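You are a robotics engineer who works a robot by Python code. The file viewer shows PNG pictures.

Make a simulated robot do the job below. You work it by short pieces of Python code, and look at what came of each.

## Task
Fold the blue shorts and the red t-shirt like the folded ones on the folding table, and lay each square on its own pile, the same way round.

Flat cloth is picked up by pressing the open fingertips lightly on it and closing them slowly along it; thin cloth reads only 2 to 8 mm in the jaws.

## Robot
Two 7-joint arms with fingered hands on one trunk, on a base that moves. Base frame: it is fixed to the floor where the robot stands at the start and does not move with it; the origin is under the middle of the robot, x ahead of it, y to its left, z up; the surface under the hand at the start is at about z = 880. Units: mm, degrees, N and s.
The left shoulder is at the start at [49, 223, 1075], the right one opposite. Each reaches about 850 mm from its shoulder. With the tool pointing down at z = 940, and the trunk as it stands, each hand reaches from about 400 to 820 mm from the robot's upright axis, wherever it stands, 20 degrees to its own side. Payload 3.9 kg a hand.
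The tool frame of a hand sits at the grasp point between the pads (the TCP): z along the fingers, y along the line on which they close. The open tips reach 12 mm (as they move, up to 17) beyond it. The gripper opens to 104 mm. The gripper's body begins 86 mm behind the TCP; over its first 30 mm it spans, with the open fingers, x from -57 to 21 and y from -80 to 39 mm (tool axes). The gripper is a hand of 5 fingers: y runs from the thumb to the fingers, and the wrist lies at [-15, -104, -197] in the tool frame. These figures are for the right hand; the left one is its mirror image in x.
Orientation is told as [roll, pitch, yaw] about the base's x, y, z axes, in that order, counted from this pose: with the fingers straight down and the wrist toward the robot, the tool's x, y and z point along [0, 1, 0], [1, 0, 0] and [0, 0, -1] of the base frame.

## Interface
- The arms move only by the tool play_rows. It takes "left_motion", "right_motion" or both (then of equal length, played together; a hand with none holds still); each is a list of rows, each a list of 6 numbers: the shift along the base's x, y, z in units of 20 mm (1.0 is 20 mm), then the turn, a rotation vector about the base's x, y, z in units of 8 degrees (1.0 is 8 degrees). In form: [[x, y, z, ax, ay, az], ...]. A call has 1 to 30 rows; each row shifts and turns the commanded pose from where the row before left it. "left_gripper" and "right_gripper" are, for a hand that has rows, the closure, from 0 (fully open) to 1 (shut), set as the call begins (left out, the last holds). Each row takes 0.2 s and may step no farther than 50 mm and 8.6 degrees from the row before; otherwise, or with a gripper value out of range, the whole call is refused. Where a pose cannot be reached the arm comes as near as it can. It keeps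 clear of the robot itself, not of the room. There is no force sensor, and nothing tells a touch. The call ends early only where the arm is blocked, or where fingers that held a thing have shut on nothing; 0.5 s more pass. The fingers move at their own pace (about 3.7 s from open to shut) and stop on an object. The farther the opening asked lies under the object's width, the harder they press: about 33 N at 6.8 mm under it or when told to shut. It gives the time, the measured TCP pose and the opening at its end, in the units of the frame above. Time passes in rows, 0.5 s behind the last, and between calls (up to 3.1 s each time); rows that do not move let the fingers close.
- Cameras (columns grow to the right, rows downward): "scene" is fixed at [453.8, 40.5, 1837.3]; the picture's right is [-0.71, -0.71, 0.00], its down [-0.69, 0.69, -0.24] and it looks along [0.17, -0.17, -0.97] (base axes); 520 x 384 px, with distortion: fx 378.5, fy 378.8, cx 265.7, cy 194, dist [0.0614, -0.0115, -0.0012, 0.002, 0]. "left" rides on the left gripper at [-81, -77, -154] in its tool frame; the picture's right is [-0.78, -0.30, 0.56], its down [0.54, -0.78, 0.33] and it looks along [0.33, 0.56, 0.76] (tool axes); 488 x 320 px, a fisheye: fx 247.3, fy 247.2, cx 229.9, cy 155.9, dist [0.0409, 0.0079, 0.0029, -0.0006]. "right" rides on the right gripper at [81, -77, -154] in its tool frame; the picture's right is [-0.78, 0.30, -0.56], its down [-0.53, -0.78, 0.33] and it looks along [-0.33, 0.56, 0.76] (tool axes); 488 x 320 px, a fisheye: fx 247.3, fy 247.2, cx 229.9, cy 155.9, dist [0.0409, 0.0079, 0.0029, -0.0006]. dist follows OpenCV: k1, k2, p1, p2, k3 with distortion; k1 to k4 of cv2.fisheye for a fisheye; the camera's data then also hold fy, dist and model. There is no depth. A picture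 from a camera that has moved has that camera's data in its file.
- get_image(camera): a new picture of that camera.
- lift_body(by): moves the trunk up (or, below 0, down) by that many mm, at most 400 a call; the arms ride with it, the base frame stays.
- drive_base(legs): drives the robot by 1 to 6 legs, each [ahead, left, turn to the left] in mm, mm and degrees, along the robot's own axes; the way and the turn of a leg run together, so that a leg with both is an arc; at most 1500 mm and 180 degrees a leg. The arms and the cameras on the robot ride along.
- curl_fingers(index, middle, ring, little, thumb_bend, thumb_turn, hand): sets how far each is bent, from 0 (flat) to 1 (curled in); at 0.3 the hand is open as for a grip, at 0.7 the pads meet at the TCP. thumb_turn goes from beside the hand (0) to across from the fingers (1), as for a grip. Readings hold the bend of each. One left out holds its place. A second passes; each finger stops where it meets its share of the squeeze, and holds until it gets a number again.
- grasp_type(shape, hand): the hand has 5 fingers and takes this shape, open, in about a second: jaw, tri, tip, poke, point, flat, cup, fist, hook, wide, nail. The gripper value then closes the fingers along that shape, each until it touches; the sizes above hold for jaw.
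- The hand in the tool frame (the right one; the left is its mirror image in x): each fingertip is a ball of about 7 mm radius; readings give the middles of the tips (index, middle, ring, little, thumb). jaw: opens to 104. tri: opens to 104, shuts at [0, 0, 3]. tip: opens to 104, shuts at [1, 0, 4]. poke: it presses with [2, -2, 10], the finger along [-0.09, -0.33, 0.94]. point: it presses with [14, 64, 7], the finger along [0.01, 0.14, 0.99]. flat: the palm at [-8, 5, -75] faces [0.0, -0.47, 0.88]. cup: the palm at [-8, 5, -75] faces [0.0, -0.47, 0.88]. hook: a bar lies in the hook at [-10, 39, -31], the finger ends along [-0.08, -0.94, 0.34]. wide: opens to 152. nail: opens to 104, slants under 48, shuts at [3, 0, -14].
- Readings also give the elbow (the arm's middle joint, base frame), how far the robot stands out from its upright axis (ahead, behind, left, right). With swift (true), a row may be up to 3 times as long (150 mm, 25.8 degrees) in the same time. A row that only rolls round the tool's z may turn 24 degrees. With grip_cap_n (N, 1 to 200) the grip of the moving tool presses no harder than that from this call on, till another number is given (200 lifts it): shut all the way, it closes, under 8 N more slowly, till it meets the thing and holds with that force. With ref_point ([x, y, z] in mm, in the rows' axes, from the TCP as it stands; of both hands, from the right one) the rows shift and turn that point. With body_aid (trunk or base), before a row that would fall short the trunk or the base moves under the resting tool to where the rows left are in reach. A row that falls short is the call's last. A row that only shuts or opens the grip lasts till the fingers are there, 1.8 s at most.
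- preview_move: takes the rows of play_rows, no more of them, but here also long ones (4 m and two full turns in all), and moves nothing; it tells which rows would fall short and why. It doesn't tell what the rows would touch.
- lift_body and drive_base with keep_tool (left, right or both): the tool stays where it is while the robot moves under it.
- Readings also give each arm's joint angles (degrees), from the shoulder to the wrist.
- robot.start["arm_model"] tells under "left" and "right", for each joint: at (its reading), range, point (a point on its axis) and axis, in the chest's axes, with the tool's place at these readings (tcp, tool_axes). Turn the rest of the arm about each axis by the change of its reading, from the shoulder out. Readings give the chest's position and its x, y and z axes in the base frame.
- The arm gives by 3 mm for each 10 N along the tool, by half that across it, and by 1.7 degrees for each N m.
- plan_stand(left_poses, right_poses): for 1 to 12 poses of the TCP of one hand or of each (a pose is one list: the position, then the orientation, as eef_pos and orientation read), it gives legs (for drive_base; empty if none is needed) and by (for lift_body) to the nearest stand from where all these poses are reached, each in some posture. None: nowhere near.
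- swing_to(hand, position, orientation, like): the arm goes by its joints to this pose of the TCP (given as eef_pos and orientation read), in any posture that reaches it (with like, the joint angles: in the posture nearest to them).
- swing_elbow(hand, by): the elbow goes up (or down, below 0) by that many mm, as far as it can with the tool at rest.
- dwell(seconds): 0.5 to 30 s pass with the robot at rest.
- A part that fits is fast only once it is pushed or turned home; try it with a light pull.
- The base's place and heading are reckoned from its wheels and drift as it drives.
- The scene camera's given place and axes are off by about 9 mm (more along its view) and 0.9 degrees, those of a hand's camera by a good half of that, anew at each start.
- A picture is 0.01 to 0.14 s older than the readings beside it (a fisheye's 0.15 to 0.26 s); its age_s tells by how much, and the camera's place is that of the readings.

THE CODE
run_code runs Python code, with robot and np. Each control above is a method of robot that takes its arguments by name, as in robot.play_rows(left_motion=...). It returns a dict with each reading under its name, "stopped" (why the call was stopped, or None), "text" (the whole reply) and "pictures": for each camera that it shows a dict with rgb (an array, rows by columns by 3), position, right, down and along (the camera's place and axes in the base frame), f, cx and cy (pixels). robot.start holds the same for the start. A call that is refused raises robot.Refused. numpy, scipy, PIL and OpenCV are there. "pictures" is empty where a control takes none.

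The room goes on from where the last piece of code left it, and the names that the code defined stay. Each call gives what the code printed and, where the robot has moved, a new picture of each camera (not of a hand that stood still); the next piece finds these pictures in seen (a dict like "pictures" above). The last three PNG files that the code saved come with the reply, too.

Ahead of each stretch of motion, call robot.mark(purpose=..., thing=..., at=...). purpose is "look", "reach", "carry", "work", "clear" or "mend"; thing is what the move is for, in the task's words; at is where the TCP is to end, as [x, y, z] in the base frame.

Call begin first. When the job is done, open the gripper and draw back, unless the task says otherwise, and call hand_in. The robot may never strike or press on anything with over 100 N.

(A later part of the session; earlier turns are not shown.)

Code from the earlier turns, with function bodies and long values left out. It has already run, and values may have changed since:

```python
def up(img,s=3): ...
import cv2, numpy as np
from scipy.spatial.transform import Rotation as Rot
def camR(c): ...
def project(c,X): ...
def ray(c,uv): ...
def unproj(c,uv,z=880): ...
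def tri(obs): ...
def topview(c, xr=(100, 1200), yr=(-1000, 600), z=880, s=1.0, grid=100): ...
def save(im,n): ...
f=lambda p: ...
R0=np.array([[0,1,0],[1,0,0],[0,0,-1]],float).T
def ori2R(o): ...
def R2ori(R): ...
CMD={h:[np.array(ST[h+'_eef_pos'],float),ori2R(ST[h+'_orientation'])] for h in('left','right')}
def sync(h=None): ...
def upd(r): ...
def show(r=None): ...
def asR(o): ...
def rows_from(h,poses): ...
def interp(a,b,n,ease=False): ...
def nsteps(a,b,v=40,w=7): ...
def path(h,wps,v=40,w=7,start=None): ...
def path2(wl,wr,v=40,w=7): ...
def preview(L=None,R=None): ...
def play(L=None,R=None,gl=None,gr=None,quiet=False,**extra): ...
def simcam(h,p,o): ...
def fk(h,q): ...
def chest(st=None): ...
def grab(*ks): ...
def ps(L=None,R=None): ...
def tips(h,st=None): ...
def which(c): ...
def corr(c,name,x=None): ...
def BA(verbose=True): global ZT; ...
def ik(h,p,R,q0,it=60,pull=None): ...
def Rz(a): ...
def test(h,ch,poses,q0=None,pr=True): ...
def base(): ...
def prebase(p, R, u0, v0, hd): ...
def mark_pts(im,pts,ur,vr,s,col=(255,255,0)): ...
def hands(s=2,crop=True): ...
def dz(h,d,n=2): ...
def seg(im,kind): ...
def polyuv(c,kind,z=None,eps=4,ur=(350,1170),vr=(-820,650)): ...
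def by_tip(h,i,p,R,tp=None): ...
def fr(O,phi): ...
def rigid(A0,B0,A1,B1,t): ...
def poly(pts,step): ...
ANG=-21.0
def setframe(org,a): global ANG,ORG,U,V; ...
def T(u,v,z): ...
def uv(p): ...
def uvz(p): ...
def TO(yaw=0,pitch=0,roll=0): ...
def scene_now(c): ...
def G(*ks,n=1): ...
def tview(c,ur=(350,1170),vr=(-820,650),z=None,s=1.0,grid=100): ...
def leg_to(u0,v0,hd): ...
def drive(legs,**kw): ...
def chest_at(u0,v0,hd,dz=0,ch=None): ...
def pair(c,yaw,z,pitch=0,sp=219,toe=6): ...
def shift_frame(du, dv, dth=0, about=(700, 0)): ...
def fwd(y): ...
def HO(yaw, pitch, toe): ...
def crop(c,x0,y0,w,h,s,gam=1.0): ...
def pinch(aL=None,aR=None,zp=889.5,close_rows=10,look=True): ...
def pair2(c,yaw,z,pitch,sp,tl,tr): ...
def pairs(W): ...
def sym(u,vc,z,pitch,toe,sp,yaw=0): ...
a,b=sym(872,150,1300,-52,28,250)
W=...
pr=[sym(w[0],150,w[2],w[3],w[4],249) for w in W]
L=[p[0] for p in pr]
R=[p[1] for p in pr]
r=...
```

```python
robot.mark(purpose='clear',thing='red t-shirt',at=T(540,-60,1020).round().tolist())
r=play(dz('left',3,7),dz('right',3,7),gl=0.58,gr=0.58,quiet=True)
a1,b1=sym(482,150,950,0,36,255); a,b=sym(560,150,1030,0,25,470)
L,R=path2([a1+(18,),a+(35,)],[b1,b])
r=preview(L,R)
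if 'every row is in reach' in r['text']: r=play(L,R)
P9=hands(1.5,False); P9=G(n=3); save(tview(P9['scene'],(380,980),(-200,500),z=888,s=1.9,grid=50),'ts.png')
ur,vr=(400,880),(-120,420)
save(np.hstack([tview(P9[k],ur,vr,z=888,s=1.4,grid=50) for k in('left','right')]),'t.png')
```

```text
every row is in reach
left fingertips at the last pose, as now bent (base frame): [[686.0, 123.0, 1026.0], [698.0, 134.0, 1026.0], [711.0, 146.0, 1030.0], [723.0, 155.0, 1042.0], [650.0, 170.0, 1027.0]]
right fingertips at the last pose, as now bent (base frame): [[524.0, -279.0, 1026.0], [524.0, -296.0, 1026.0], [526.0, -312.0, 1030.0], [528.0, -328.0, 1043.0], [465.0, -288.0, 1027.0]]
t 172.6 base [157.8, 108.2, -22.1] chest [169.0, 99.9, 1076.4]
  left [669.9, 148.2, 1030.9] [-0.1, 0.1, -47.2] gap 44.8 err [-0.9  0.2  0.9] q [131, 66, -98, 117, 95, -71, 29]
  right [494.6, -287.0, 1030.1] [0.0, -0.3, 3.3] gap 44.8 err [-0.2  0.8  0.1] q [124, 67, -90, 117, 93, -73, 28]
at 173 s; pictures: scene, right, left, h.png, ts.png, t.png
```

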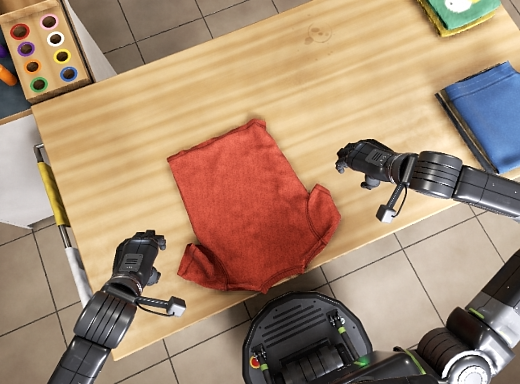

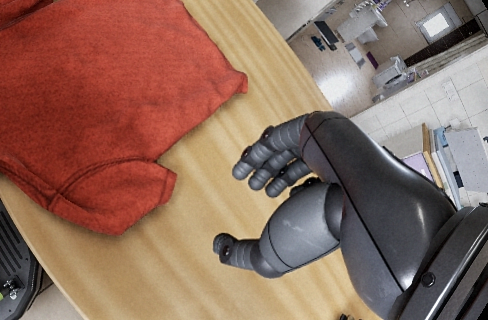

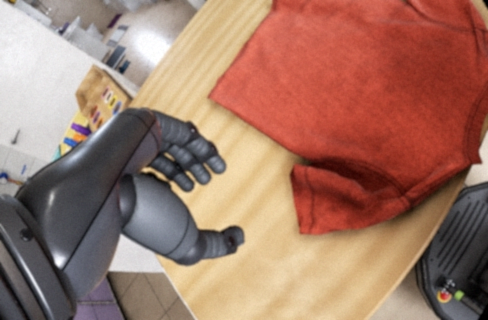

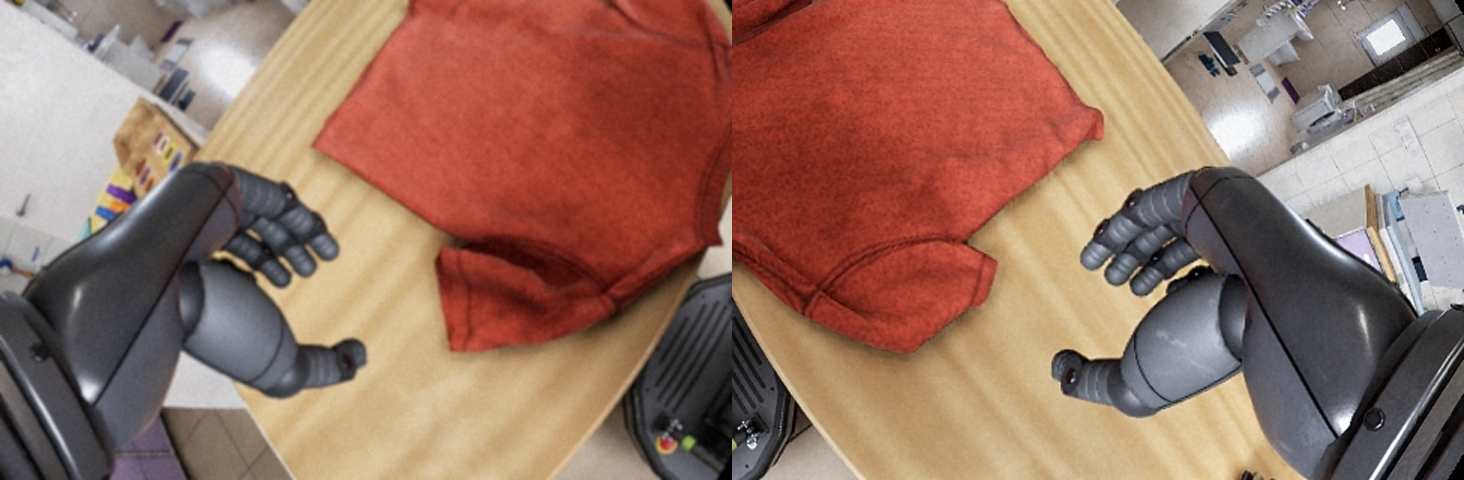

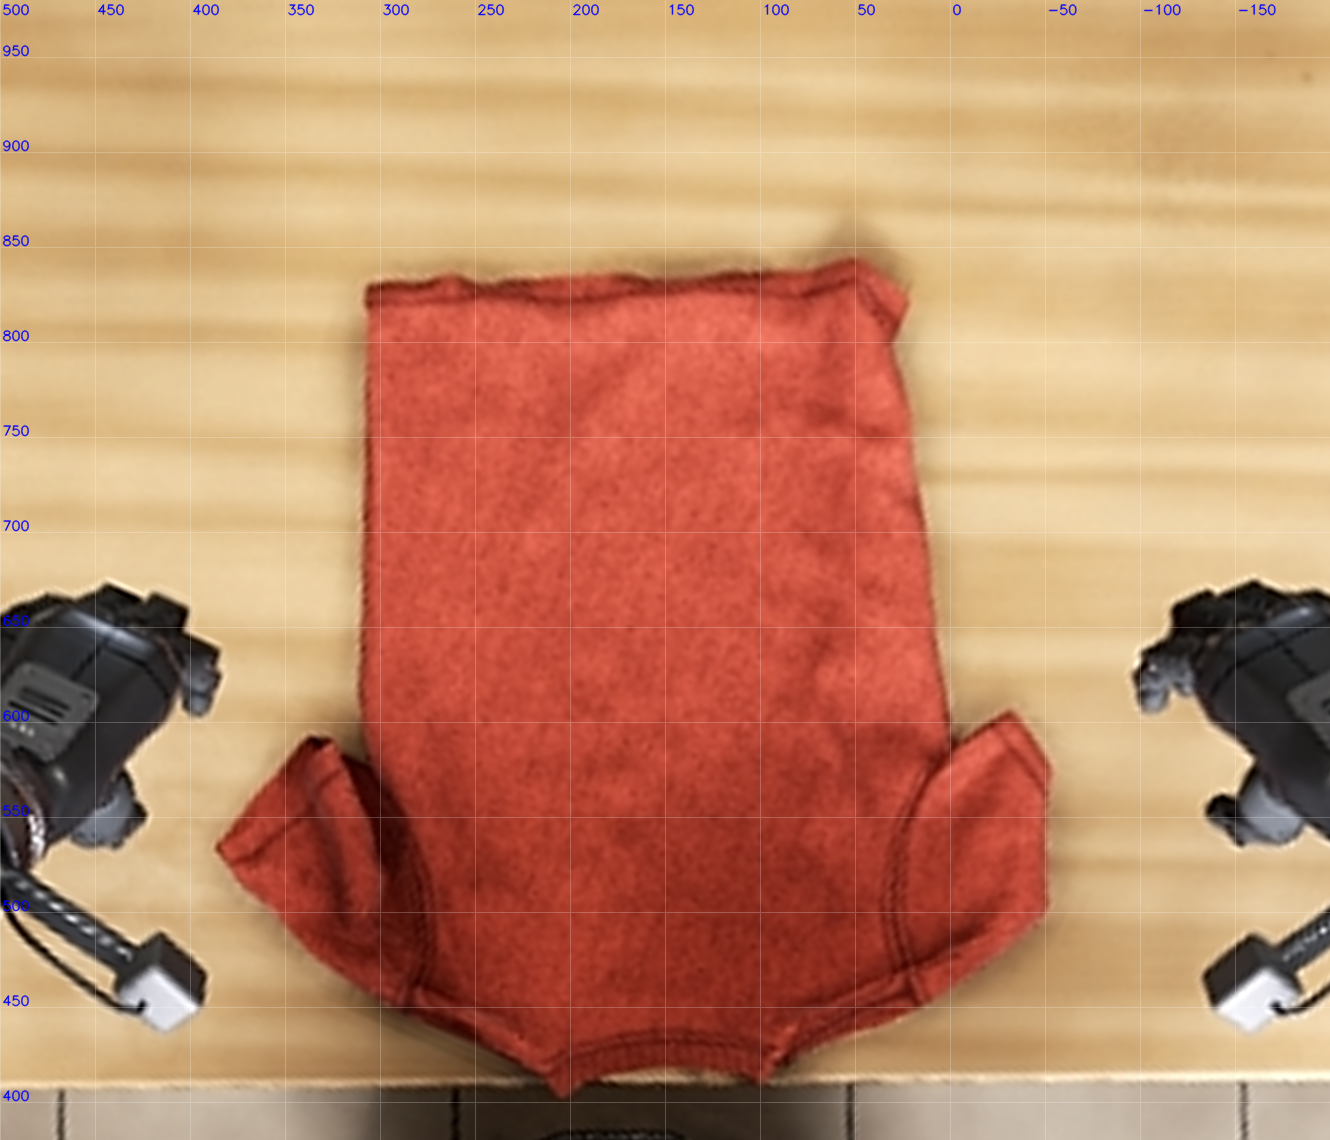

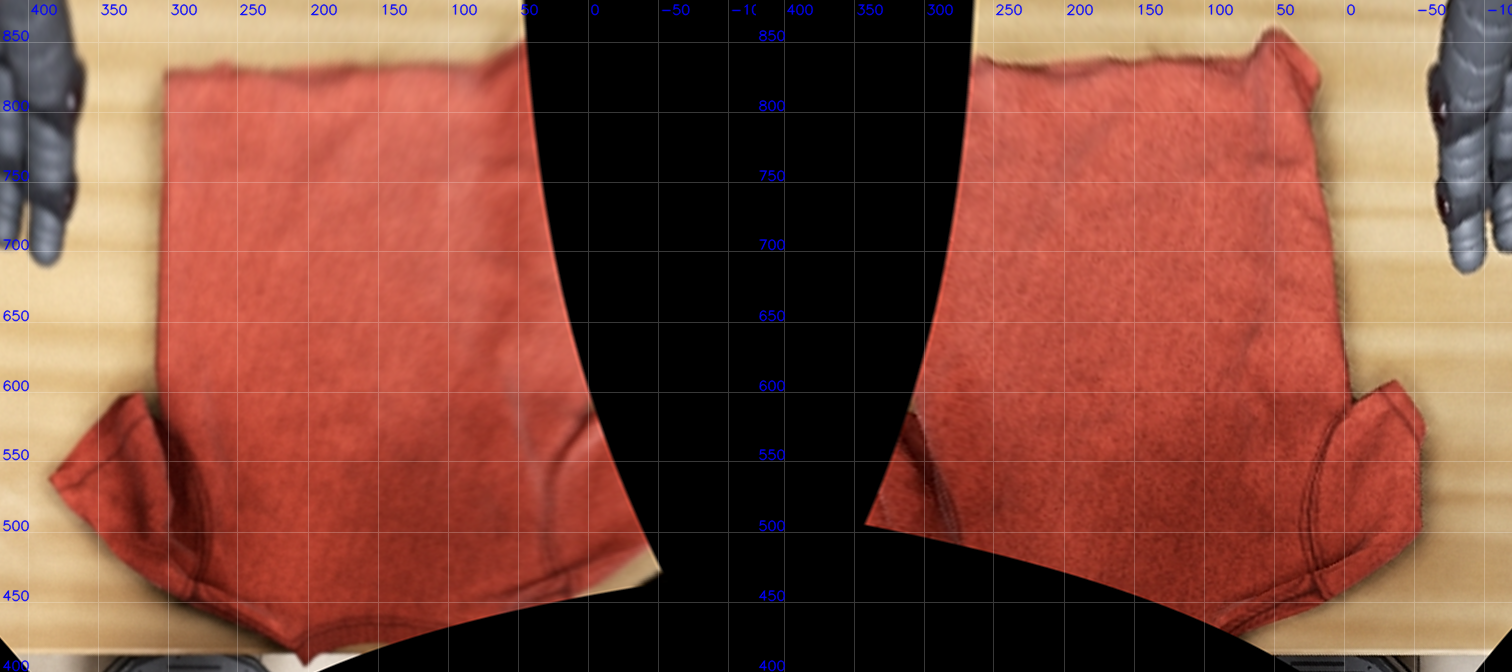

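```python
print(ps([list(T(935,260,900))+[0,0,ANG]],[list(T(935,40,900))+[0,0,ANG]]))
robot.mark(purpose='reach',thing='red t-shirt',at=T(540,-44,960).round().tolist())
r=drive([leg_to(143,152,0)])
gl_=np.array([818,36]); yl=-42; gr_=np.array([538,-46]); yr=72
hl=(T(*gl_,965),TO(yl)); hr=(T(*gr_,965),TO(yr))
L,R=interp(CMD['left'],hl,12,True),interp(CMD['right'],hr,12,True)
r=preview(L+[(T(*gl_,890),TO(yl)),(T(815,75,935),TO(-52,-20)),(T(815,112,905),TO(-60,-40))],R+[(T(*gr_,890),TO(yr)),(T(538,60,965),TO(yr)),(T(538,160,905),TO(yr))])
if 'every row is in reach' in r['text']:
    r=play(L,R,gl=0.62,gr=0.62)
P10=hands(); P10=G(n=2)
ur,vr=(400,900),(-120,240)
save(np.hstack([mark_pts(tview(P10[k],ur,vr,z=888,s=1.4,grid=50),[gl_,gr_],ur,vr,1.4) for k in('scene','left','right')]),'t.png')
```

```text
([[75.0, 0.0, 0.0]], -100.0)
t 174.2 base [195.7, 87.1, -22.1] chest [209.0, 79.3, 1076.4]
  left [709.7, 127.6, 1030.5] [0.0, 0.2, -47.2] gap 44.8 err [0. 0. 0.] q [131, 66, -98, 118, 95, -71, 29]
  right [534.2, -307.1, 1029.6] [0.0, -0.3, 3.3] gap 44.8 err [0. 0. 0.] q [124, 67, -90, 118, 93, -73, 28]
  stand uv [142.3 150.5] -0.1
every row is in reach
left fingertips at the last pose, as now bent (base frame): [[803.0, -226.0, 920.0], [820.0, -223.0, 920.0], [836.0, -218.0, 923.0], [850.0, -211.0, 934.0], [803.0, -179.0, 883.0]]
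right fingertips at the last pose, as now bent (base frame): [[581.0, -26.0, 902.0], [594.0, -37.0, 902.0], [607.0, -46.0, 906.0], [620.0, -56.0, 919.0], [548.0, -75.0, 903.0]]
t 177.8 base [195.6, 87.2, -22.1] chest [209.0, 77.2, 1076.5]
  left [779.5, -272.8, 964.5] [-0.1, -0.3, -64.0] gap 39.9 err [ 0.2 -0.6 -0.5] q [108, -8, -92, 34, 99, -59, 0]
  right [489.5, -244.0, 965.5] [-0.1, -0.1, 49.9] gap 40.7 err [ 0.5 -0.6  0.5] q [111, 69, -86, 122, 114, -66, -20]
at 178 s; pictures: scene, right, left, h.png, t.png
```

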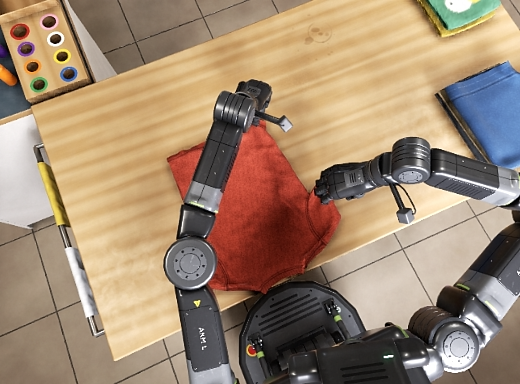

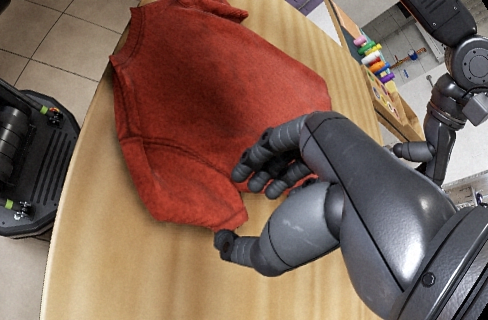

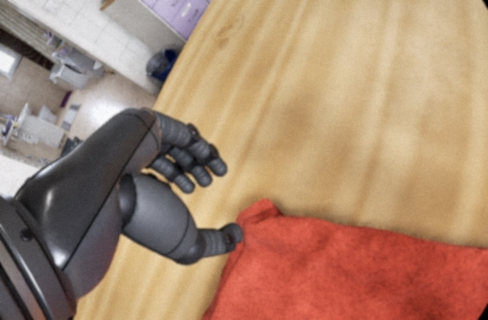

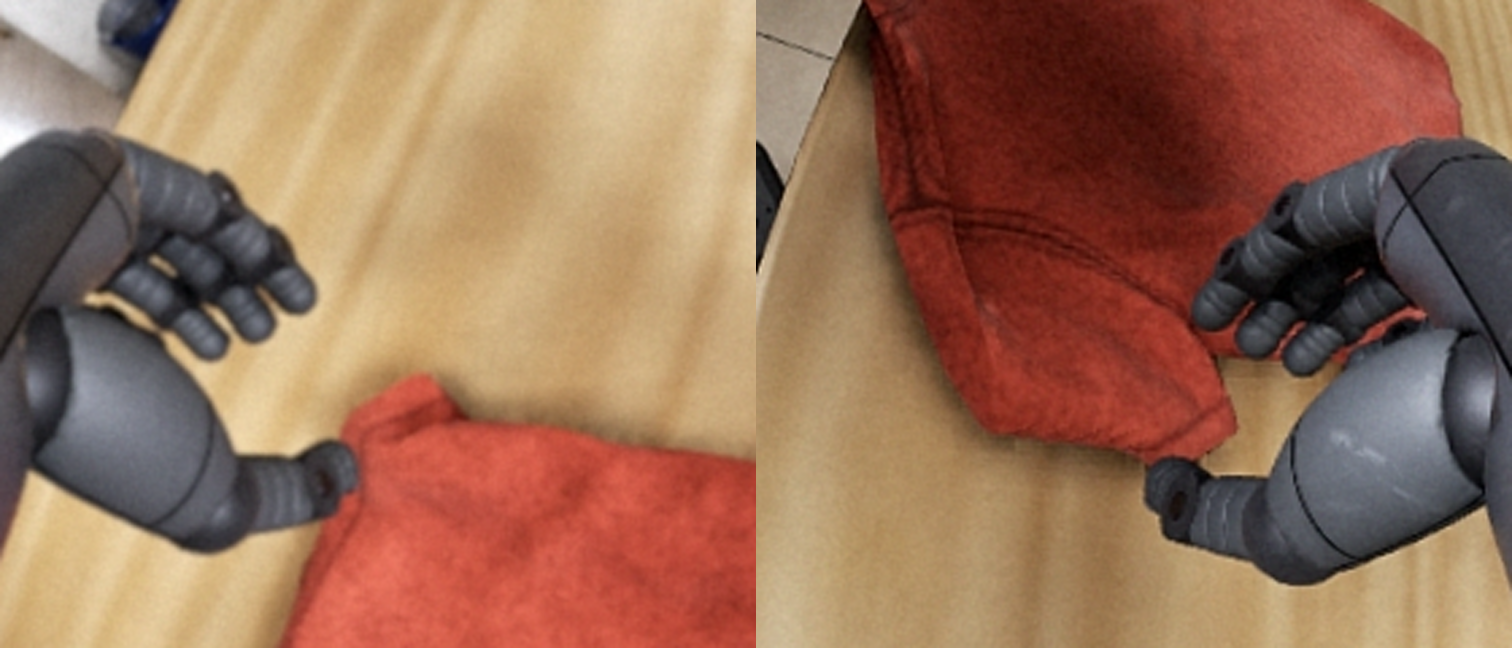

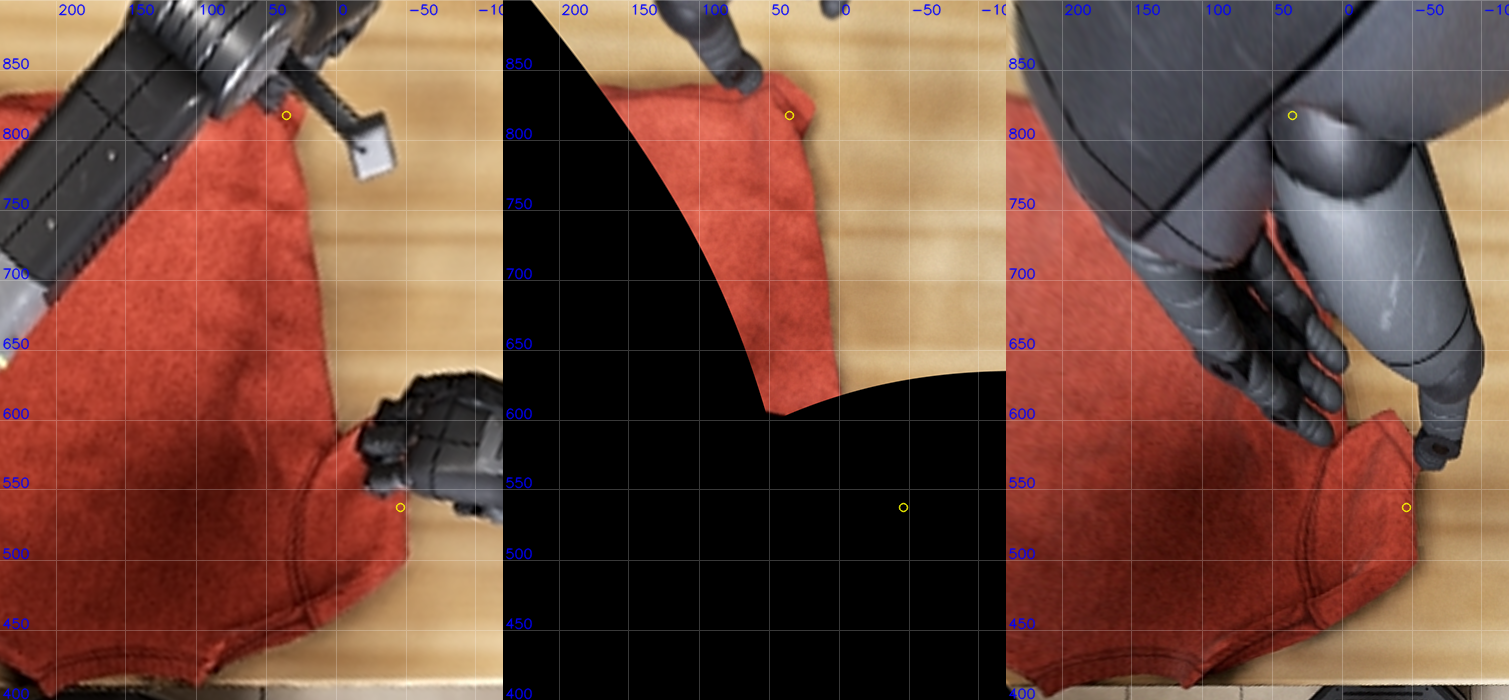

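```python
gl_=np.array([820,33]); gr_=np.array([531,-48])
r=pinch((T(*gl_,0),TO(yl)),(T(*gr_,0),TO(yr)),close_rows=9)
if r:
    robot.mark(purpose='work',thing='red t-shirt',at=T(532,160,905).round().tolist())
    L=interp(CMD['left'],(T(820,42,922),TO(-46,-10)),5,True); R=interp(CMD['right'],(T(532,-15,935),TO(yr)),5,True)
    r=play(L,R)
    P10=hands(); save(tview(P10['scene'],(380,980),(-200,500),z=888,s=1.9,grid=50),'ts.png')
```

```text
every row is in reach
left fingertips at the last pose, as now bent (base frame): [[787.0, -302.0, 885.0], [802.0, -295.0, 885.0], [818.0, -288.0, 889.0], [832.0, -283.0, 901.0], [768.0, -250.0, 886.0]]
right fingertips at the last pose, as now bent (base frame): [[495.0, -218.0, 886.0], [508.0, -229.0, 886.0], [521.0, -238.0, 890.0], [533.0, -247.0, 903.0], [465.0, -263.0, 887.0]]
t 179.7 base [195.6, 87.2, -22.1] chest [207.3, 78.1, 1076.6]
  left [780.0, -274.9, 893.6] [-0.1, -0.2, -64.0] gap 39.1 err [-0.   0.9  4.1] q [101, -7, -94, 36, 95, -53, 2]
  right [482.6, -242.4, 893.2] [-0.2, -0.5, 49.9] gap 40.7 err [0.9 0.2 3.7] q [104, 72, -93, 125, 107, -56, -23]
t 183.7 base [195.6, 87.2, -22.1] chest [208.0, 78.0, 1076.4]
  left [779.9, -275.3, 893.0] [-0.1, -0.1, -64.0] gap 0.0 err [-0.1  0.5  3. ] q [101, -7, -94, 36, 95, -53, 2]
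  right [483.7, -243.3, 894.3] [-0.3, -0.4, 49.8] gap 0.0 err [ 2.  -0.7  4.3] q [104, 72, -93, 125, 107, -56, -23]
t 185.3 base [195.6, 87.2, -22.1] chest [209.0, 77.7, 1076.6]
  left [783.3, -266.9, 922.2] [0.0, -10.1, -68.2] gap 0.0 err [-0.1  0.5  0.2] q [104, 4, -95, 54, 93, -42, 6]
  right [496.0, -212.2, 936.0] [-0.1, -0.1, 49.9] gap 0.0 err [1.  0.2 1. ] q [110, 66, -91, 125, 108, -59, -14]
at 186 s; pictures: scene, right, left, h0.png, h.png, ts.png
```

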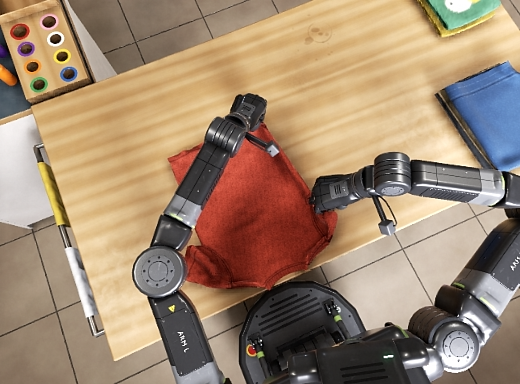

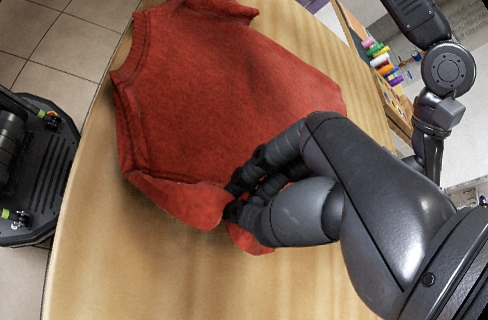

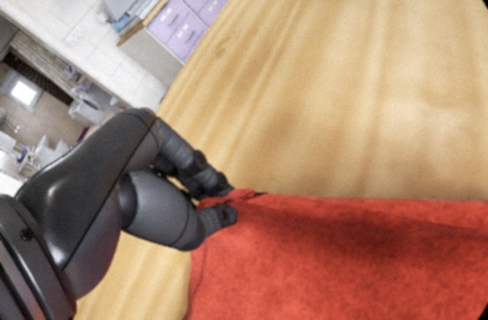

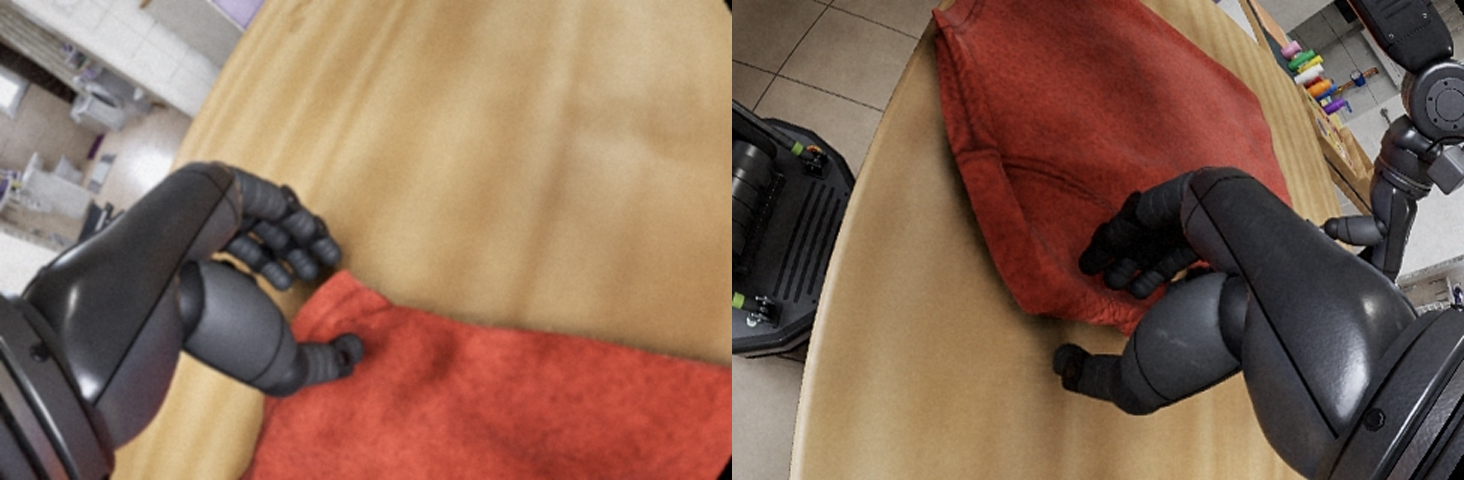

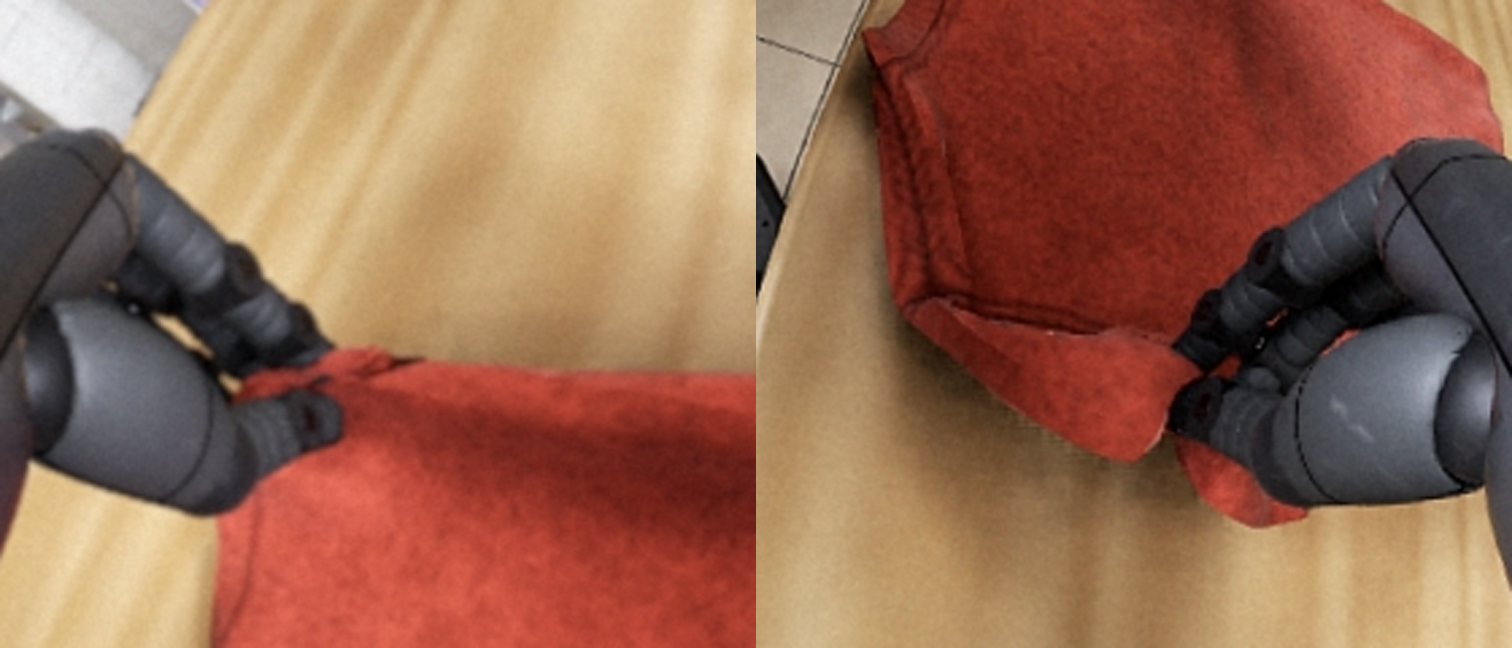

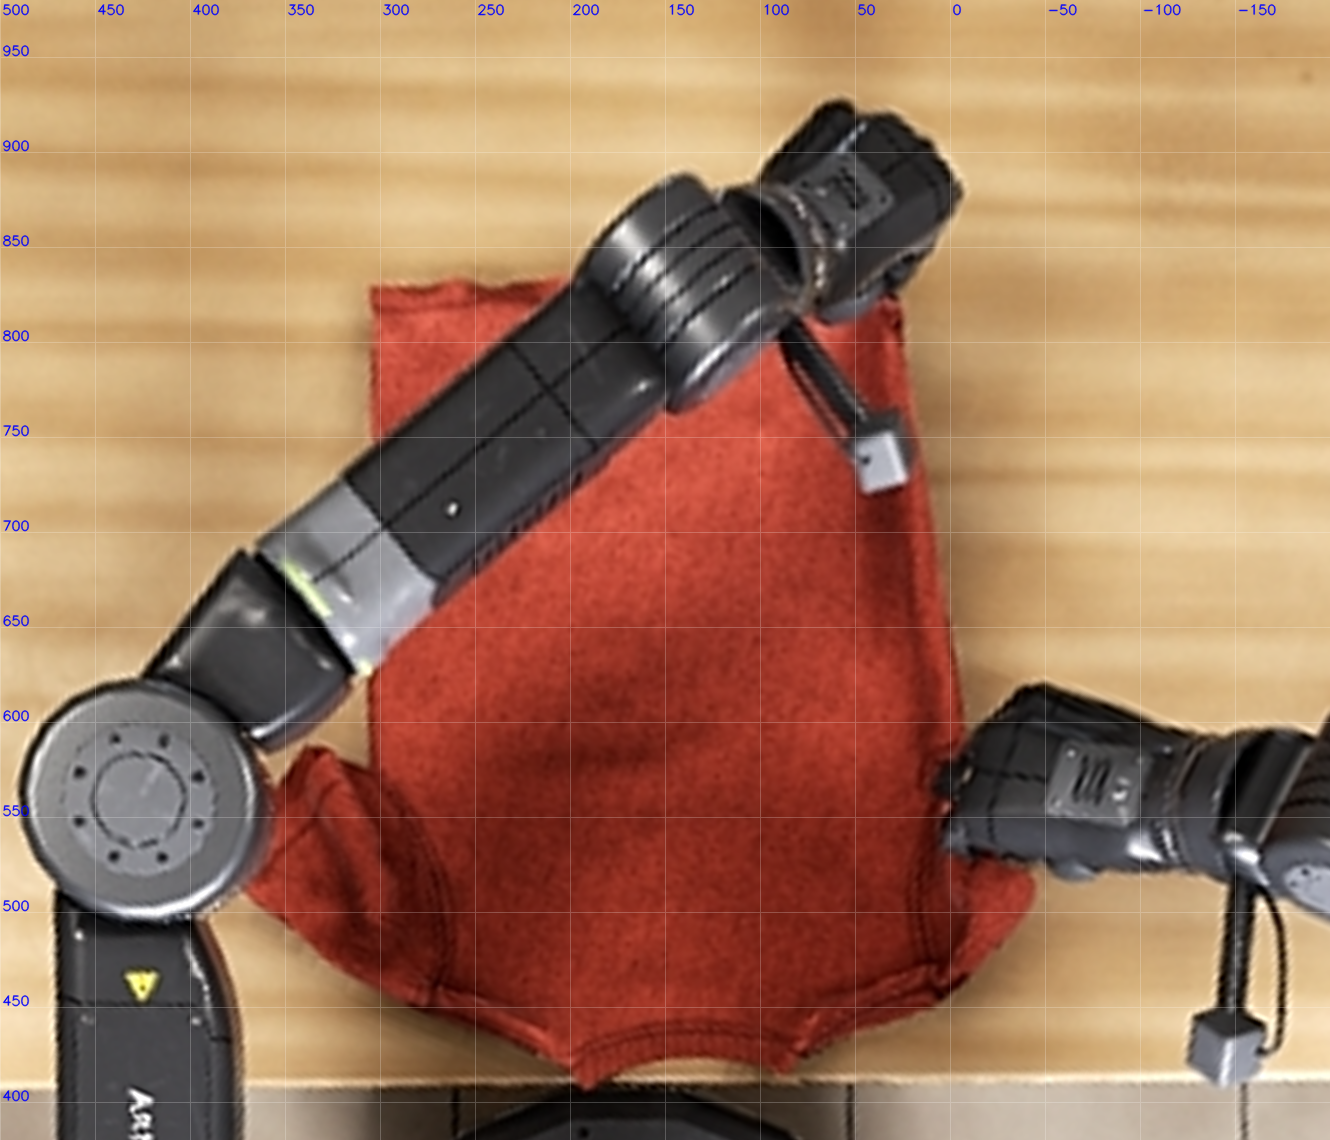

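```python
wl=[(T(819,62,926),TO(-52,-20),20),(T(818,88,912),TO(-58,-34),14)]
wr=[(T(532,55,962),TO(yr)),(T(532,135,925),TO(yr,6))]
L,R=path2(wl,wr)
r=preview(L,R)
if 'every row is in reach' in r['text']:
    r=play(L,R)
    P10=hands(); save(tview(P10['scene'],(380,980),(-200,500),z=888,s=1.9,grid=50),'ts.png')
    ur,vr=(400,900),(-20,340)
    save(np.hstack([tview(P10[k],ur,vr,z=890,s=1.9,grid=25) for k in('left','right')]),'t.png')
```

```text
every row is in reach
left fingertips at the last pose, as now bent (base frame): [[794.0, -228.0, 910.0], [810.0, -224.0, 909.0], [827.0, -219.0, 912.0], [841.0, -211.0, 923.0], [798.0, -215.0, 902.0]]
right fingertips at the last pose, as now bent (base frame): [[552.0, -63.0, 920.0], [563.0, -79.0, 923.0], [573.0, -90.0, 926.0], [587.0, -98.0, 938.0], [548.0, -76.0, 924.0]]
t 188.3 base [195.6, 87.2, -22.1] chest [208.9, 79.1, 1079.4]
  left [799.0, -222.8, 912.2] [-0.2, -34.0, -79.8] gap 0.0 err [0.2 1.2 0.2] q [85, 21, -78, 69, 104, -24, -29]
  right [552.8, -72.9, 926.1] [-0.1, 6.0, 49.9] gap 0.0 err [1.6 0.4 1.1] q [112, 35, -94, 119, 95, -58, 14]
at 188 s; pictures: scene, right, left, h.png, ts.png, t.png
```

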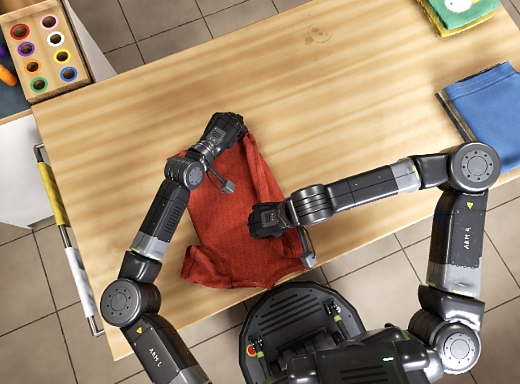

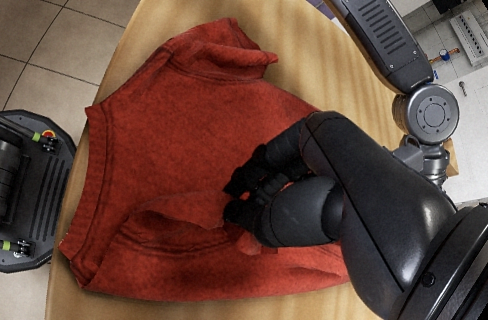

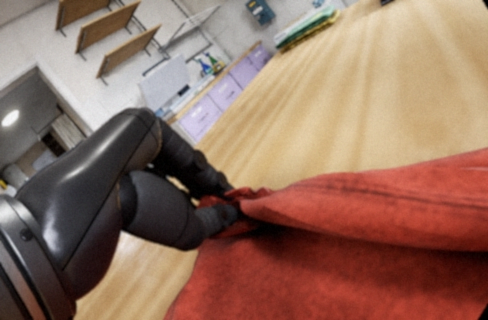

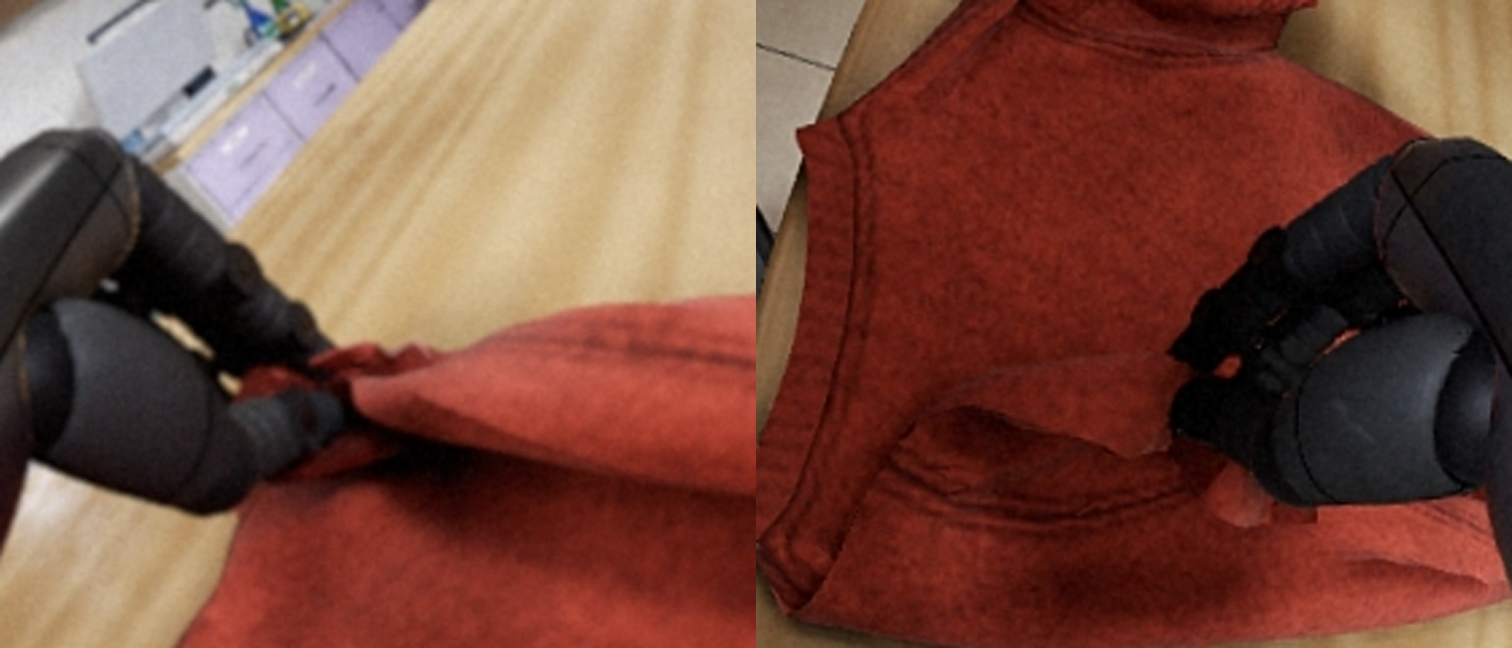

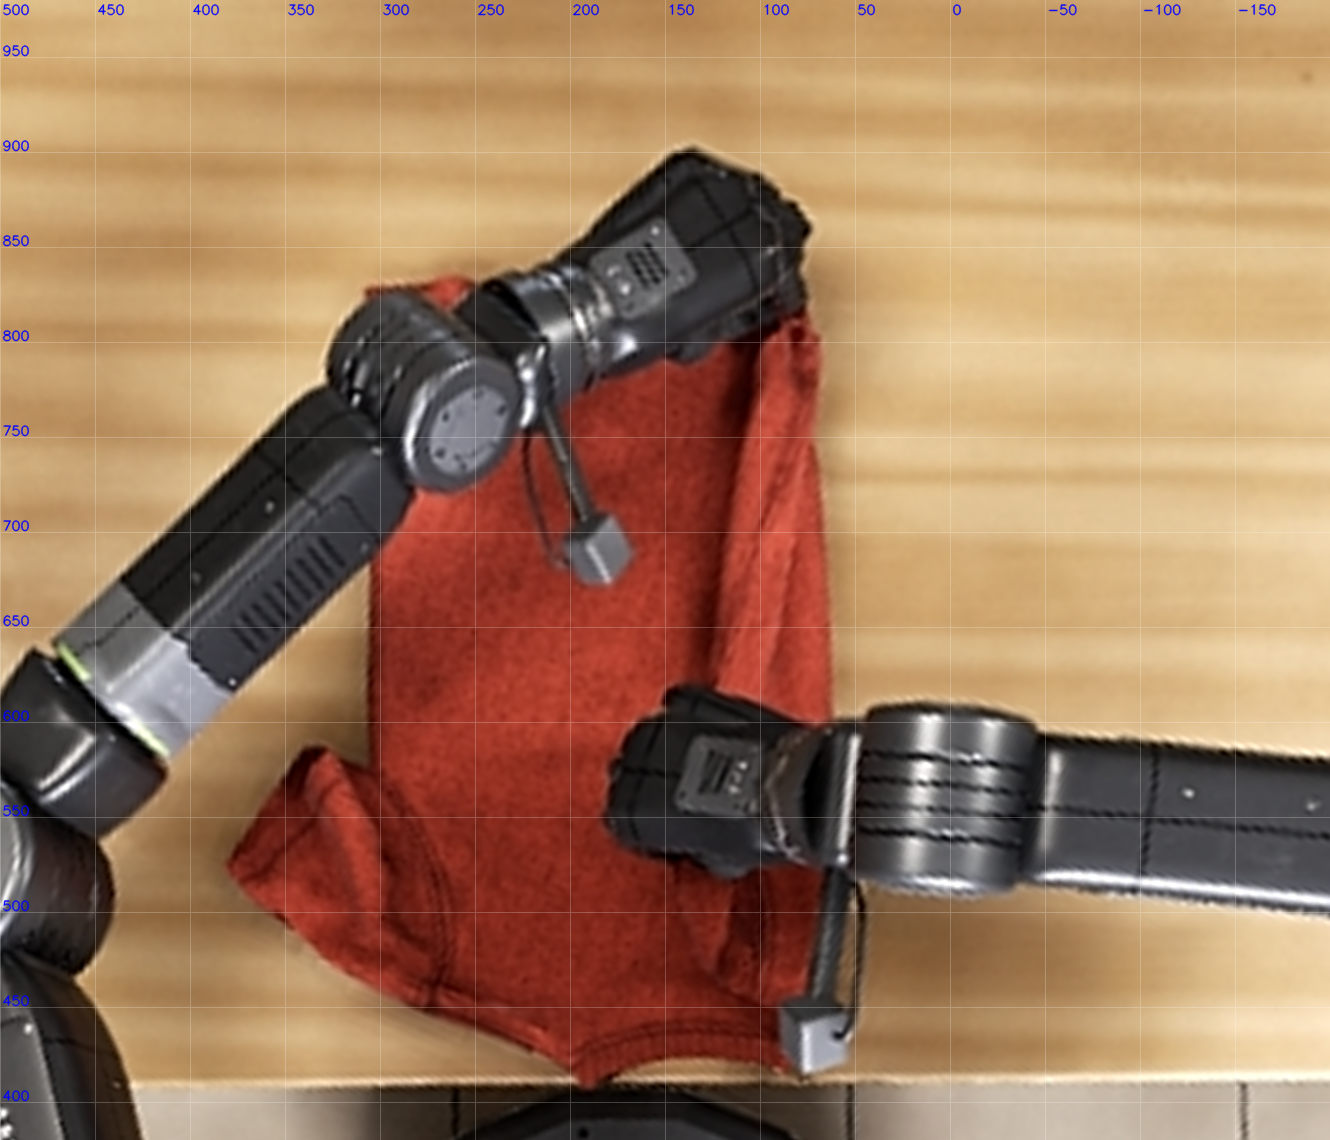

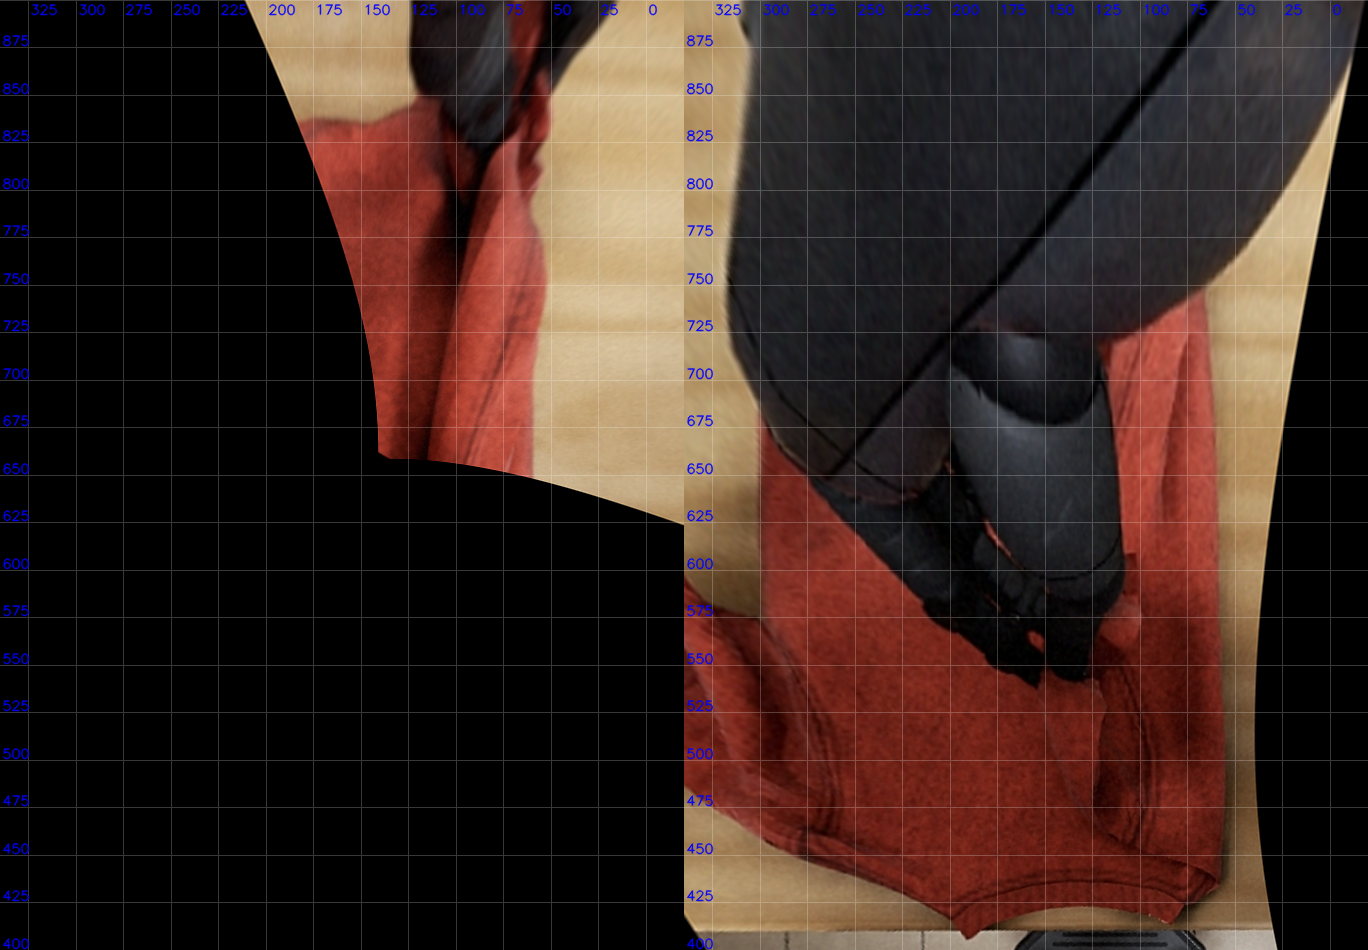

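```python
r=play(interp(CMD['left'],(T(818,88,909),TO(-58,-34)),3),interp(CMD['right'],(T(532,132,910),TO(yr,6)),3),quiet=True)
robot.mark(purpose='clear',thing='red t-shirt',at=T(560,120,990).round().tolist())
r=play(dz('left',3,6),dz('right',3,6),gl=0.7,gr=0.62,quiet=True)
wl=[(T(812,112,935),TO(-56,-30),12),(T(740,260,1000),TO(-62,-10),40)]
wr=[(T(534,130,950),TO(yr,4)),(T(600,40,1000),TO(55,0))]
L,R=path2(wl,wr)
r=preview(L,R)
if 'every row is in reach' in r['text']:
    r=play(L,R,gl=0.62)
P11=hands(1.5,False); P11=G(n=2); save(tview(P11['scene'],(380,980),(-200,500),z=890,s=1.9,grid=50),'ts.png')
ur,vr=(400,900),(20,400)
save(np.hstack([tview(P11[k],ur,vr,z=890,s=1.9,grid=25) for k in('left','right')]),'t.png')
```

```text
every row is in reach
left fingertips at the last pose, as now bent (base frame): [[788.0, -59.0, 1000.0], [805.0, -57.0, 1000.0], [821.0, -55.0, 1003.0], [837.0, -53.0, 1017.0], [789.0, -12.0, 993.0]]
right fingertips at the last pose, as now bent (base frame): [[599.0, -167.0, 997.0], [608.0, -181.0, 997.0], [617.0, -194.0, 1001.0], [627.0, -206.0, 1013.0], [556.0, -202.0, 998.0]]
t 194.5 base [195.6, 87.2, -22.1] chest [209.7, 79.1, 1076.6]
  left [791.2, -34.3, 1000.7] [-0.2, -10.1, -84.1] gap 38.0 err [0.3 1.  0.7] q [105, 41, -81, 82, 111, -60, -23]
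  right [579.3, -185.3, 1000.6] [0.0, 0.0, 32.8] gap 41.0 err [0.6 1.6 0.6] q [118, 50, -90, 114, 101, -62, 11]
at 195 s; pictures: scene, right, left, h.png, ts.png, t.png
```

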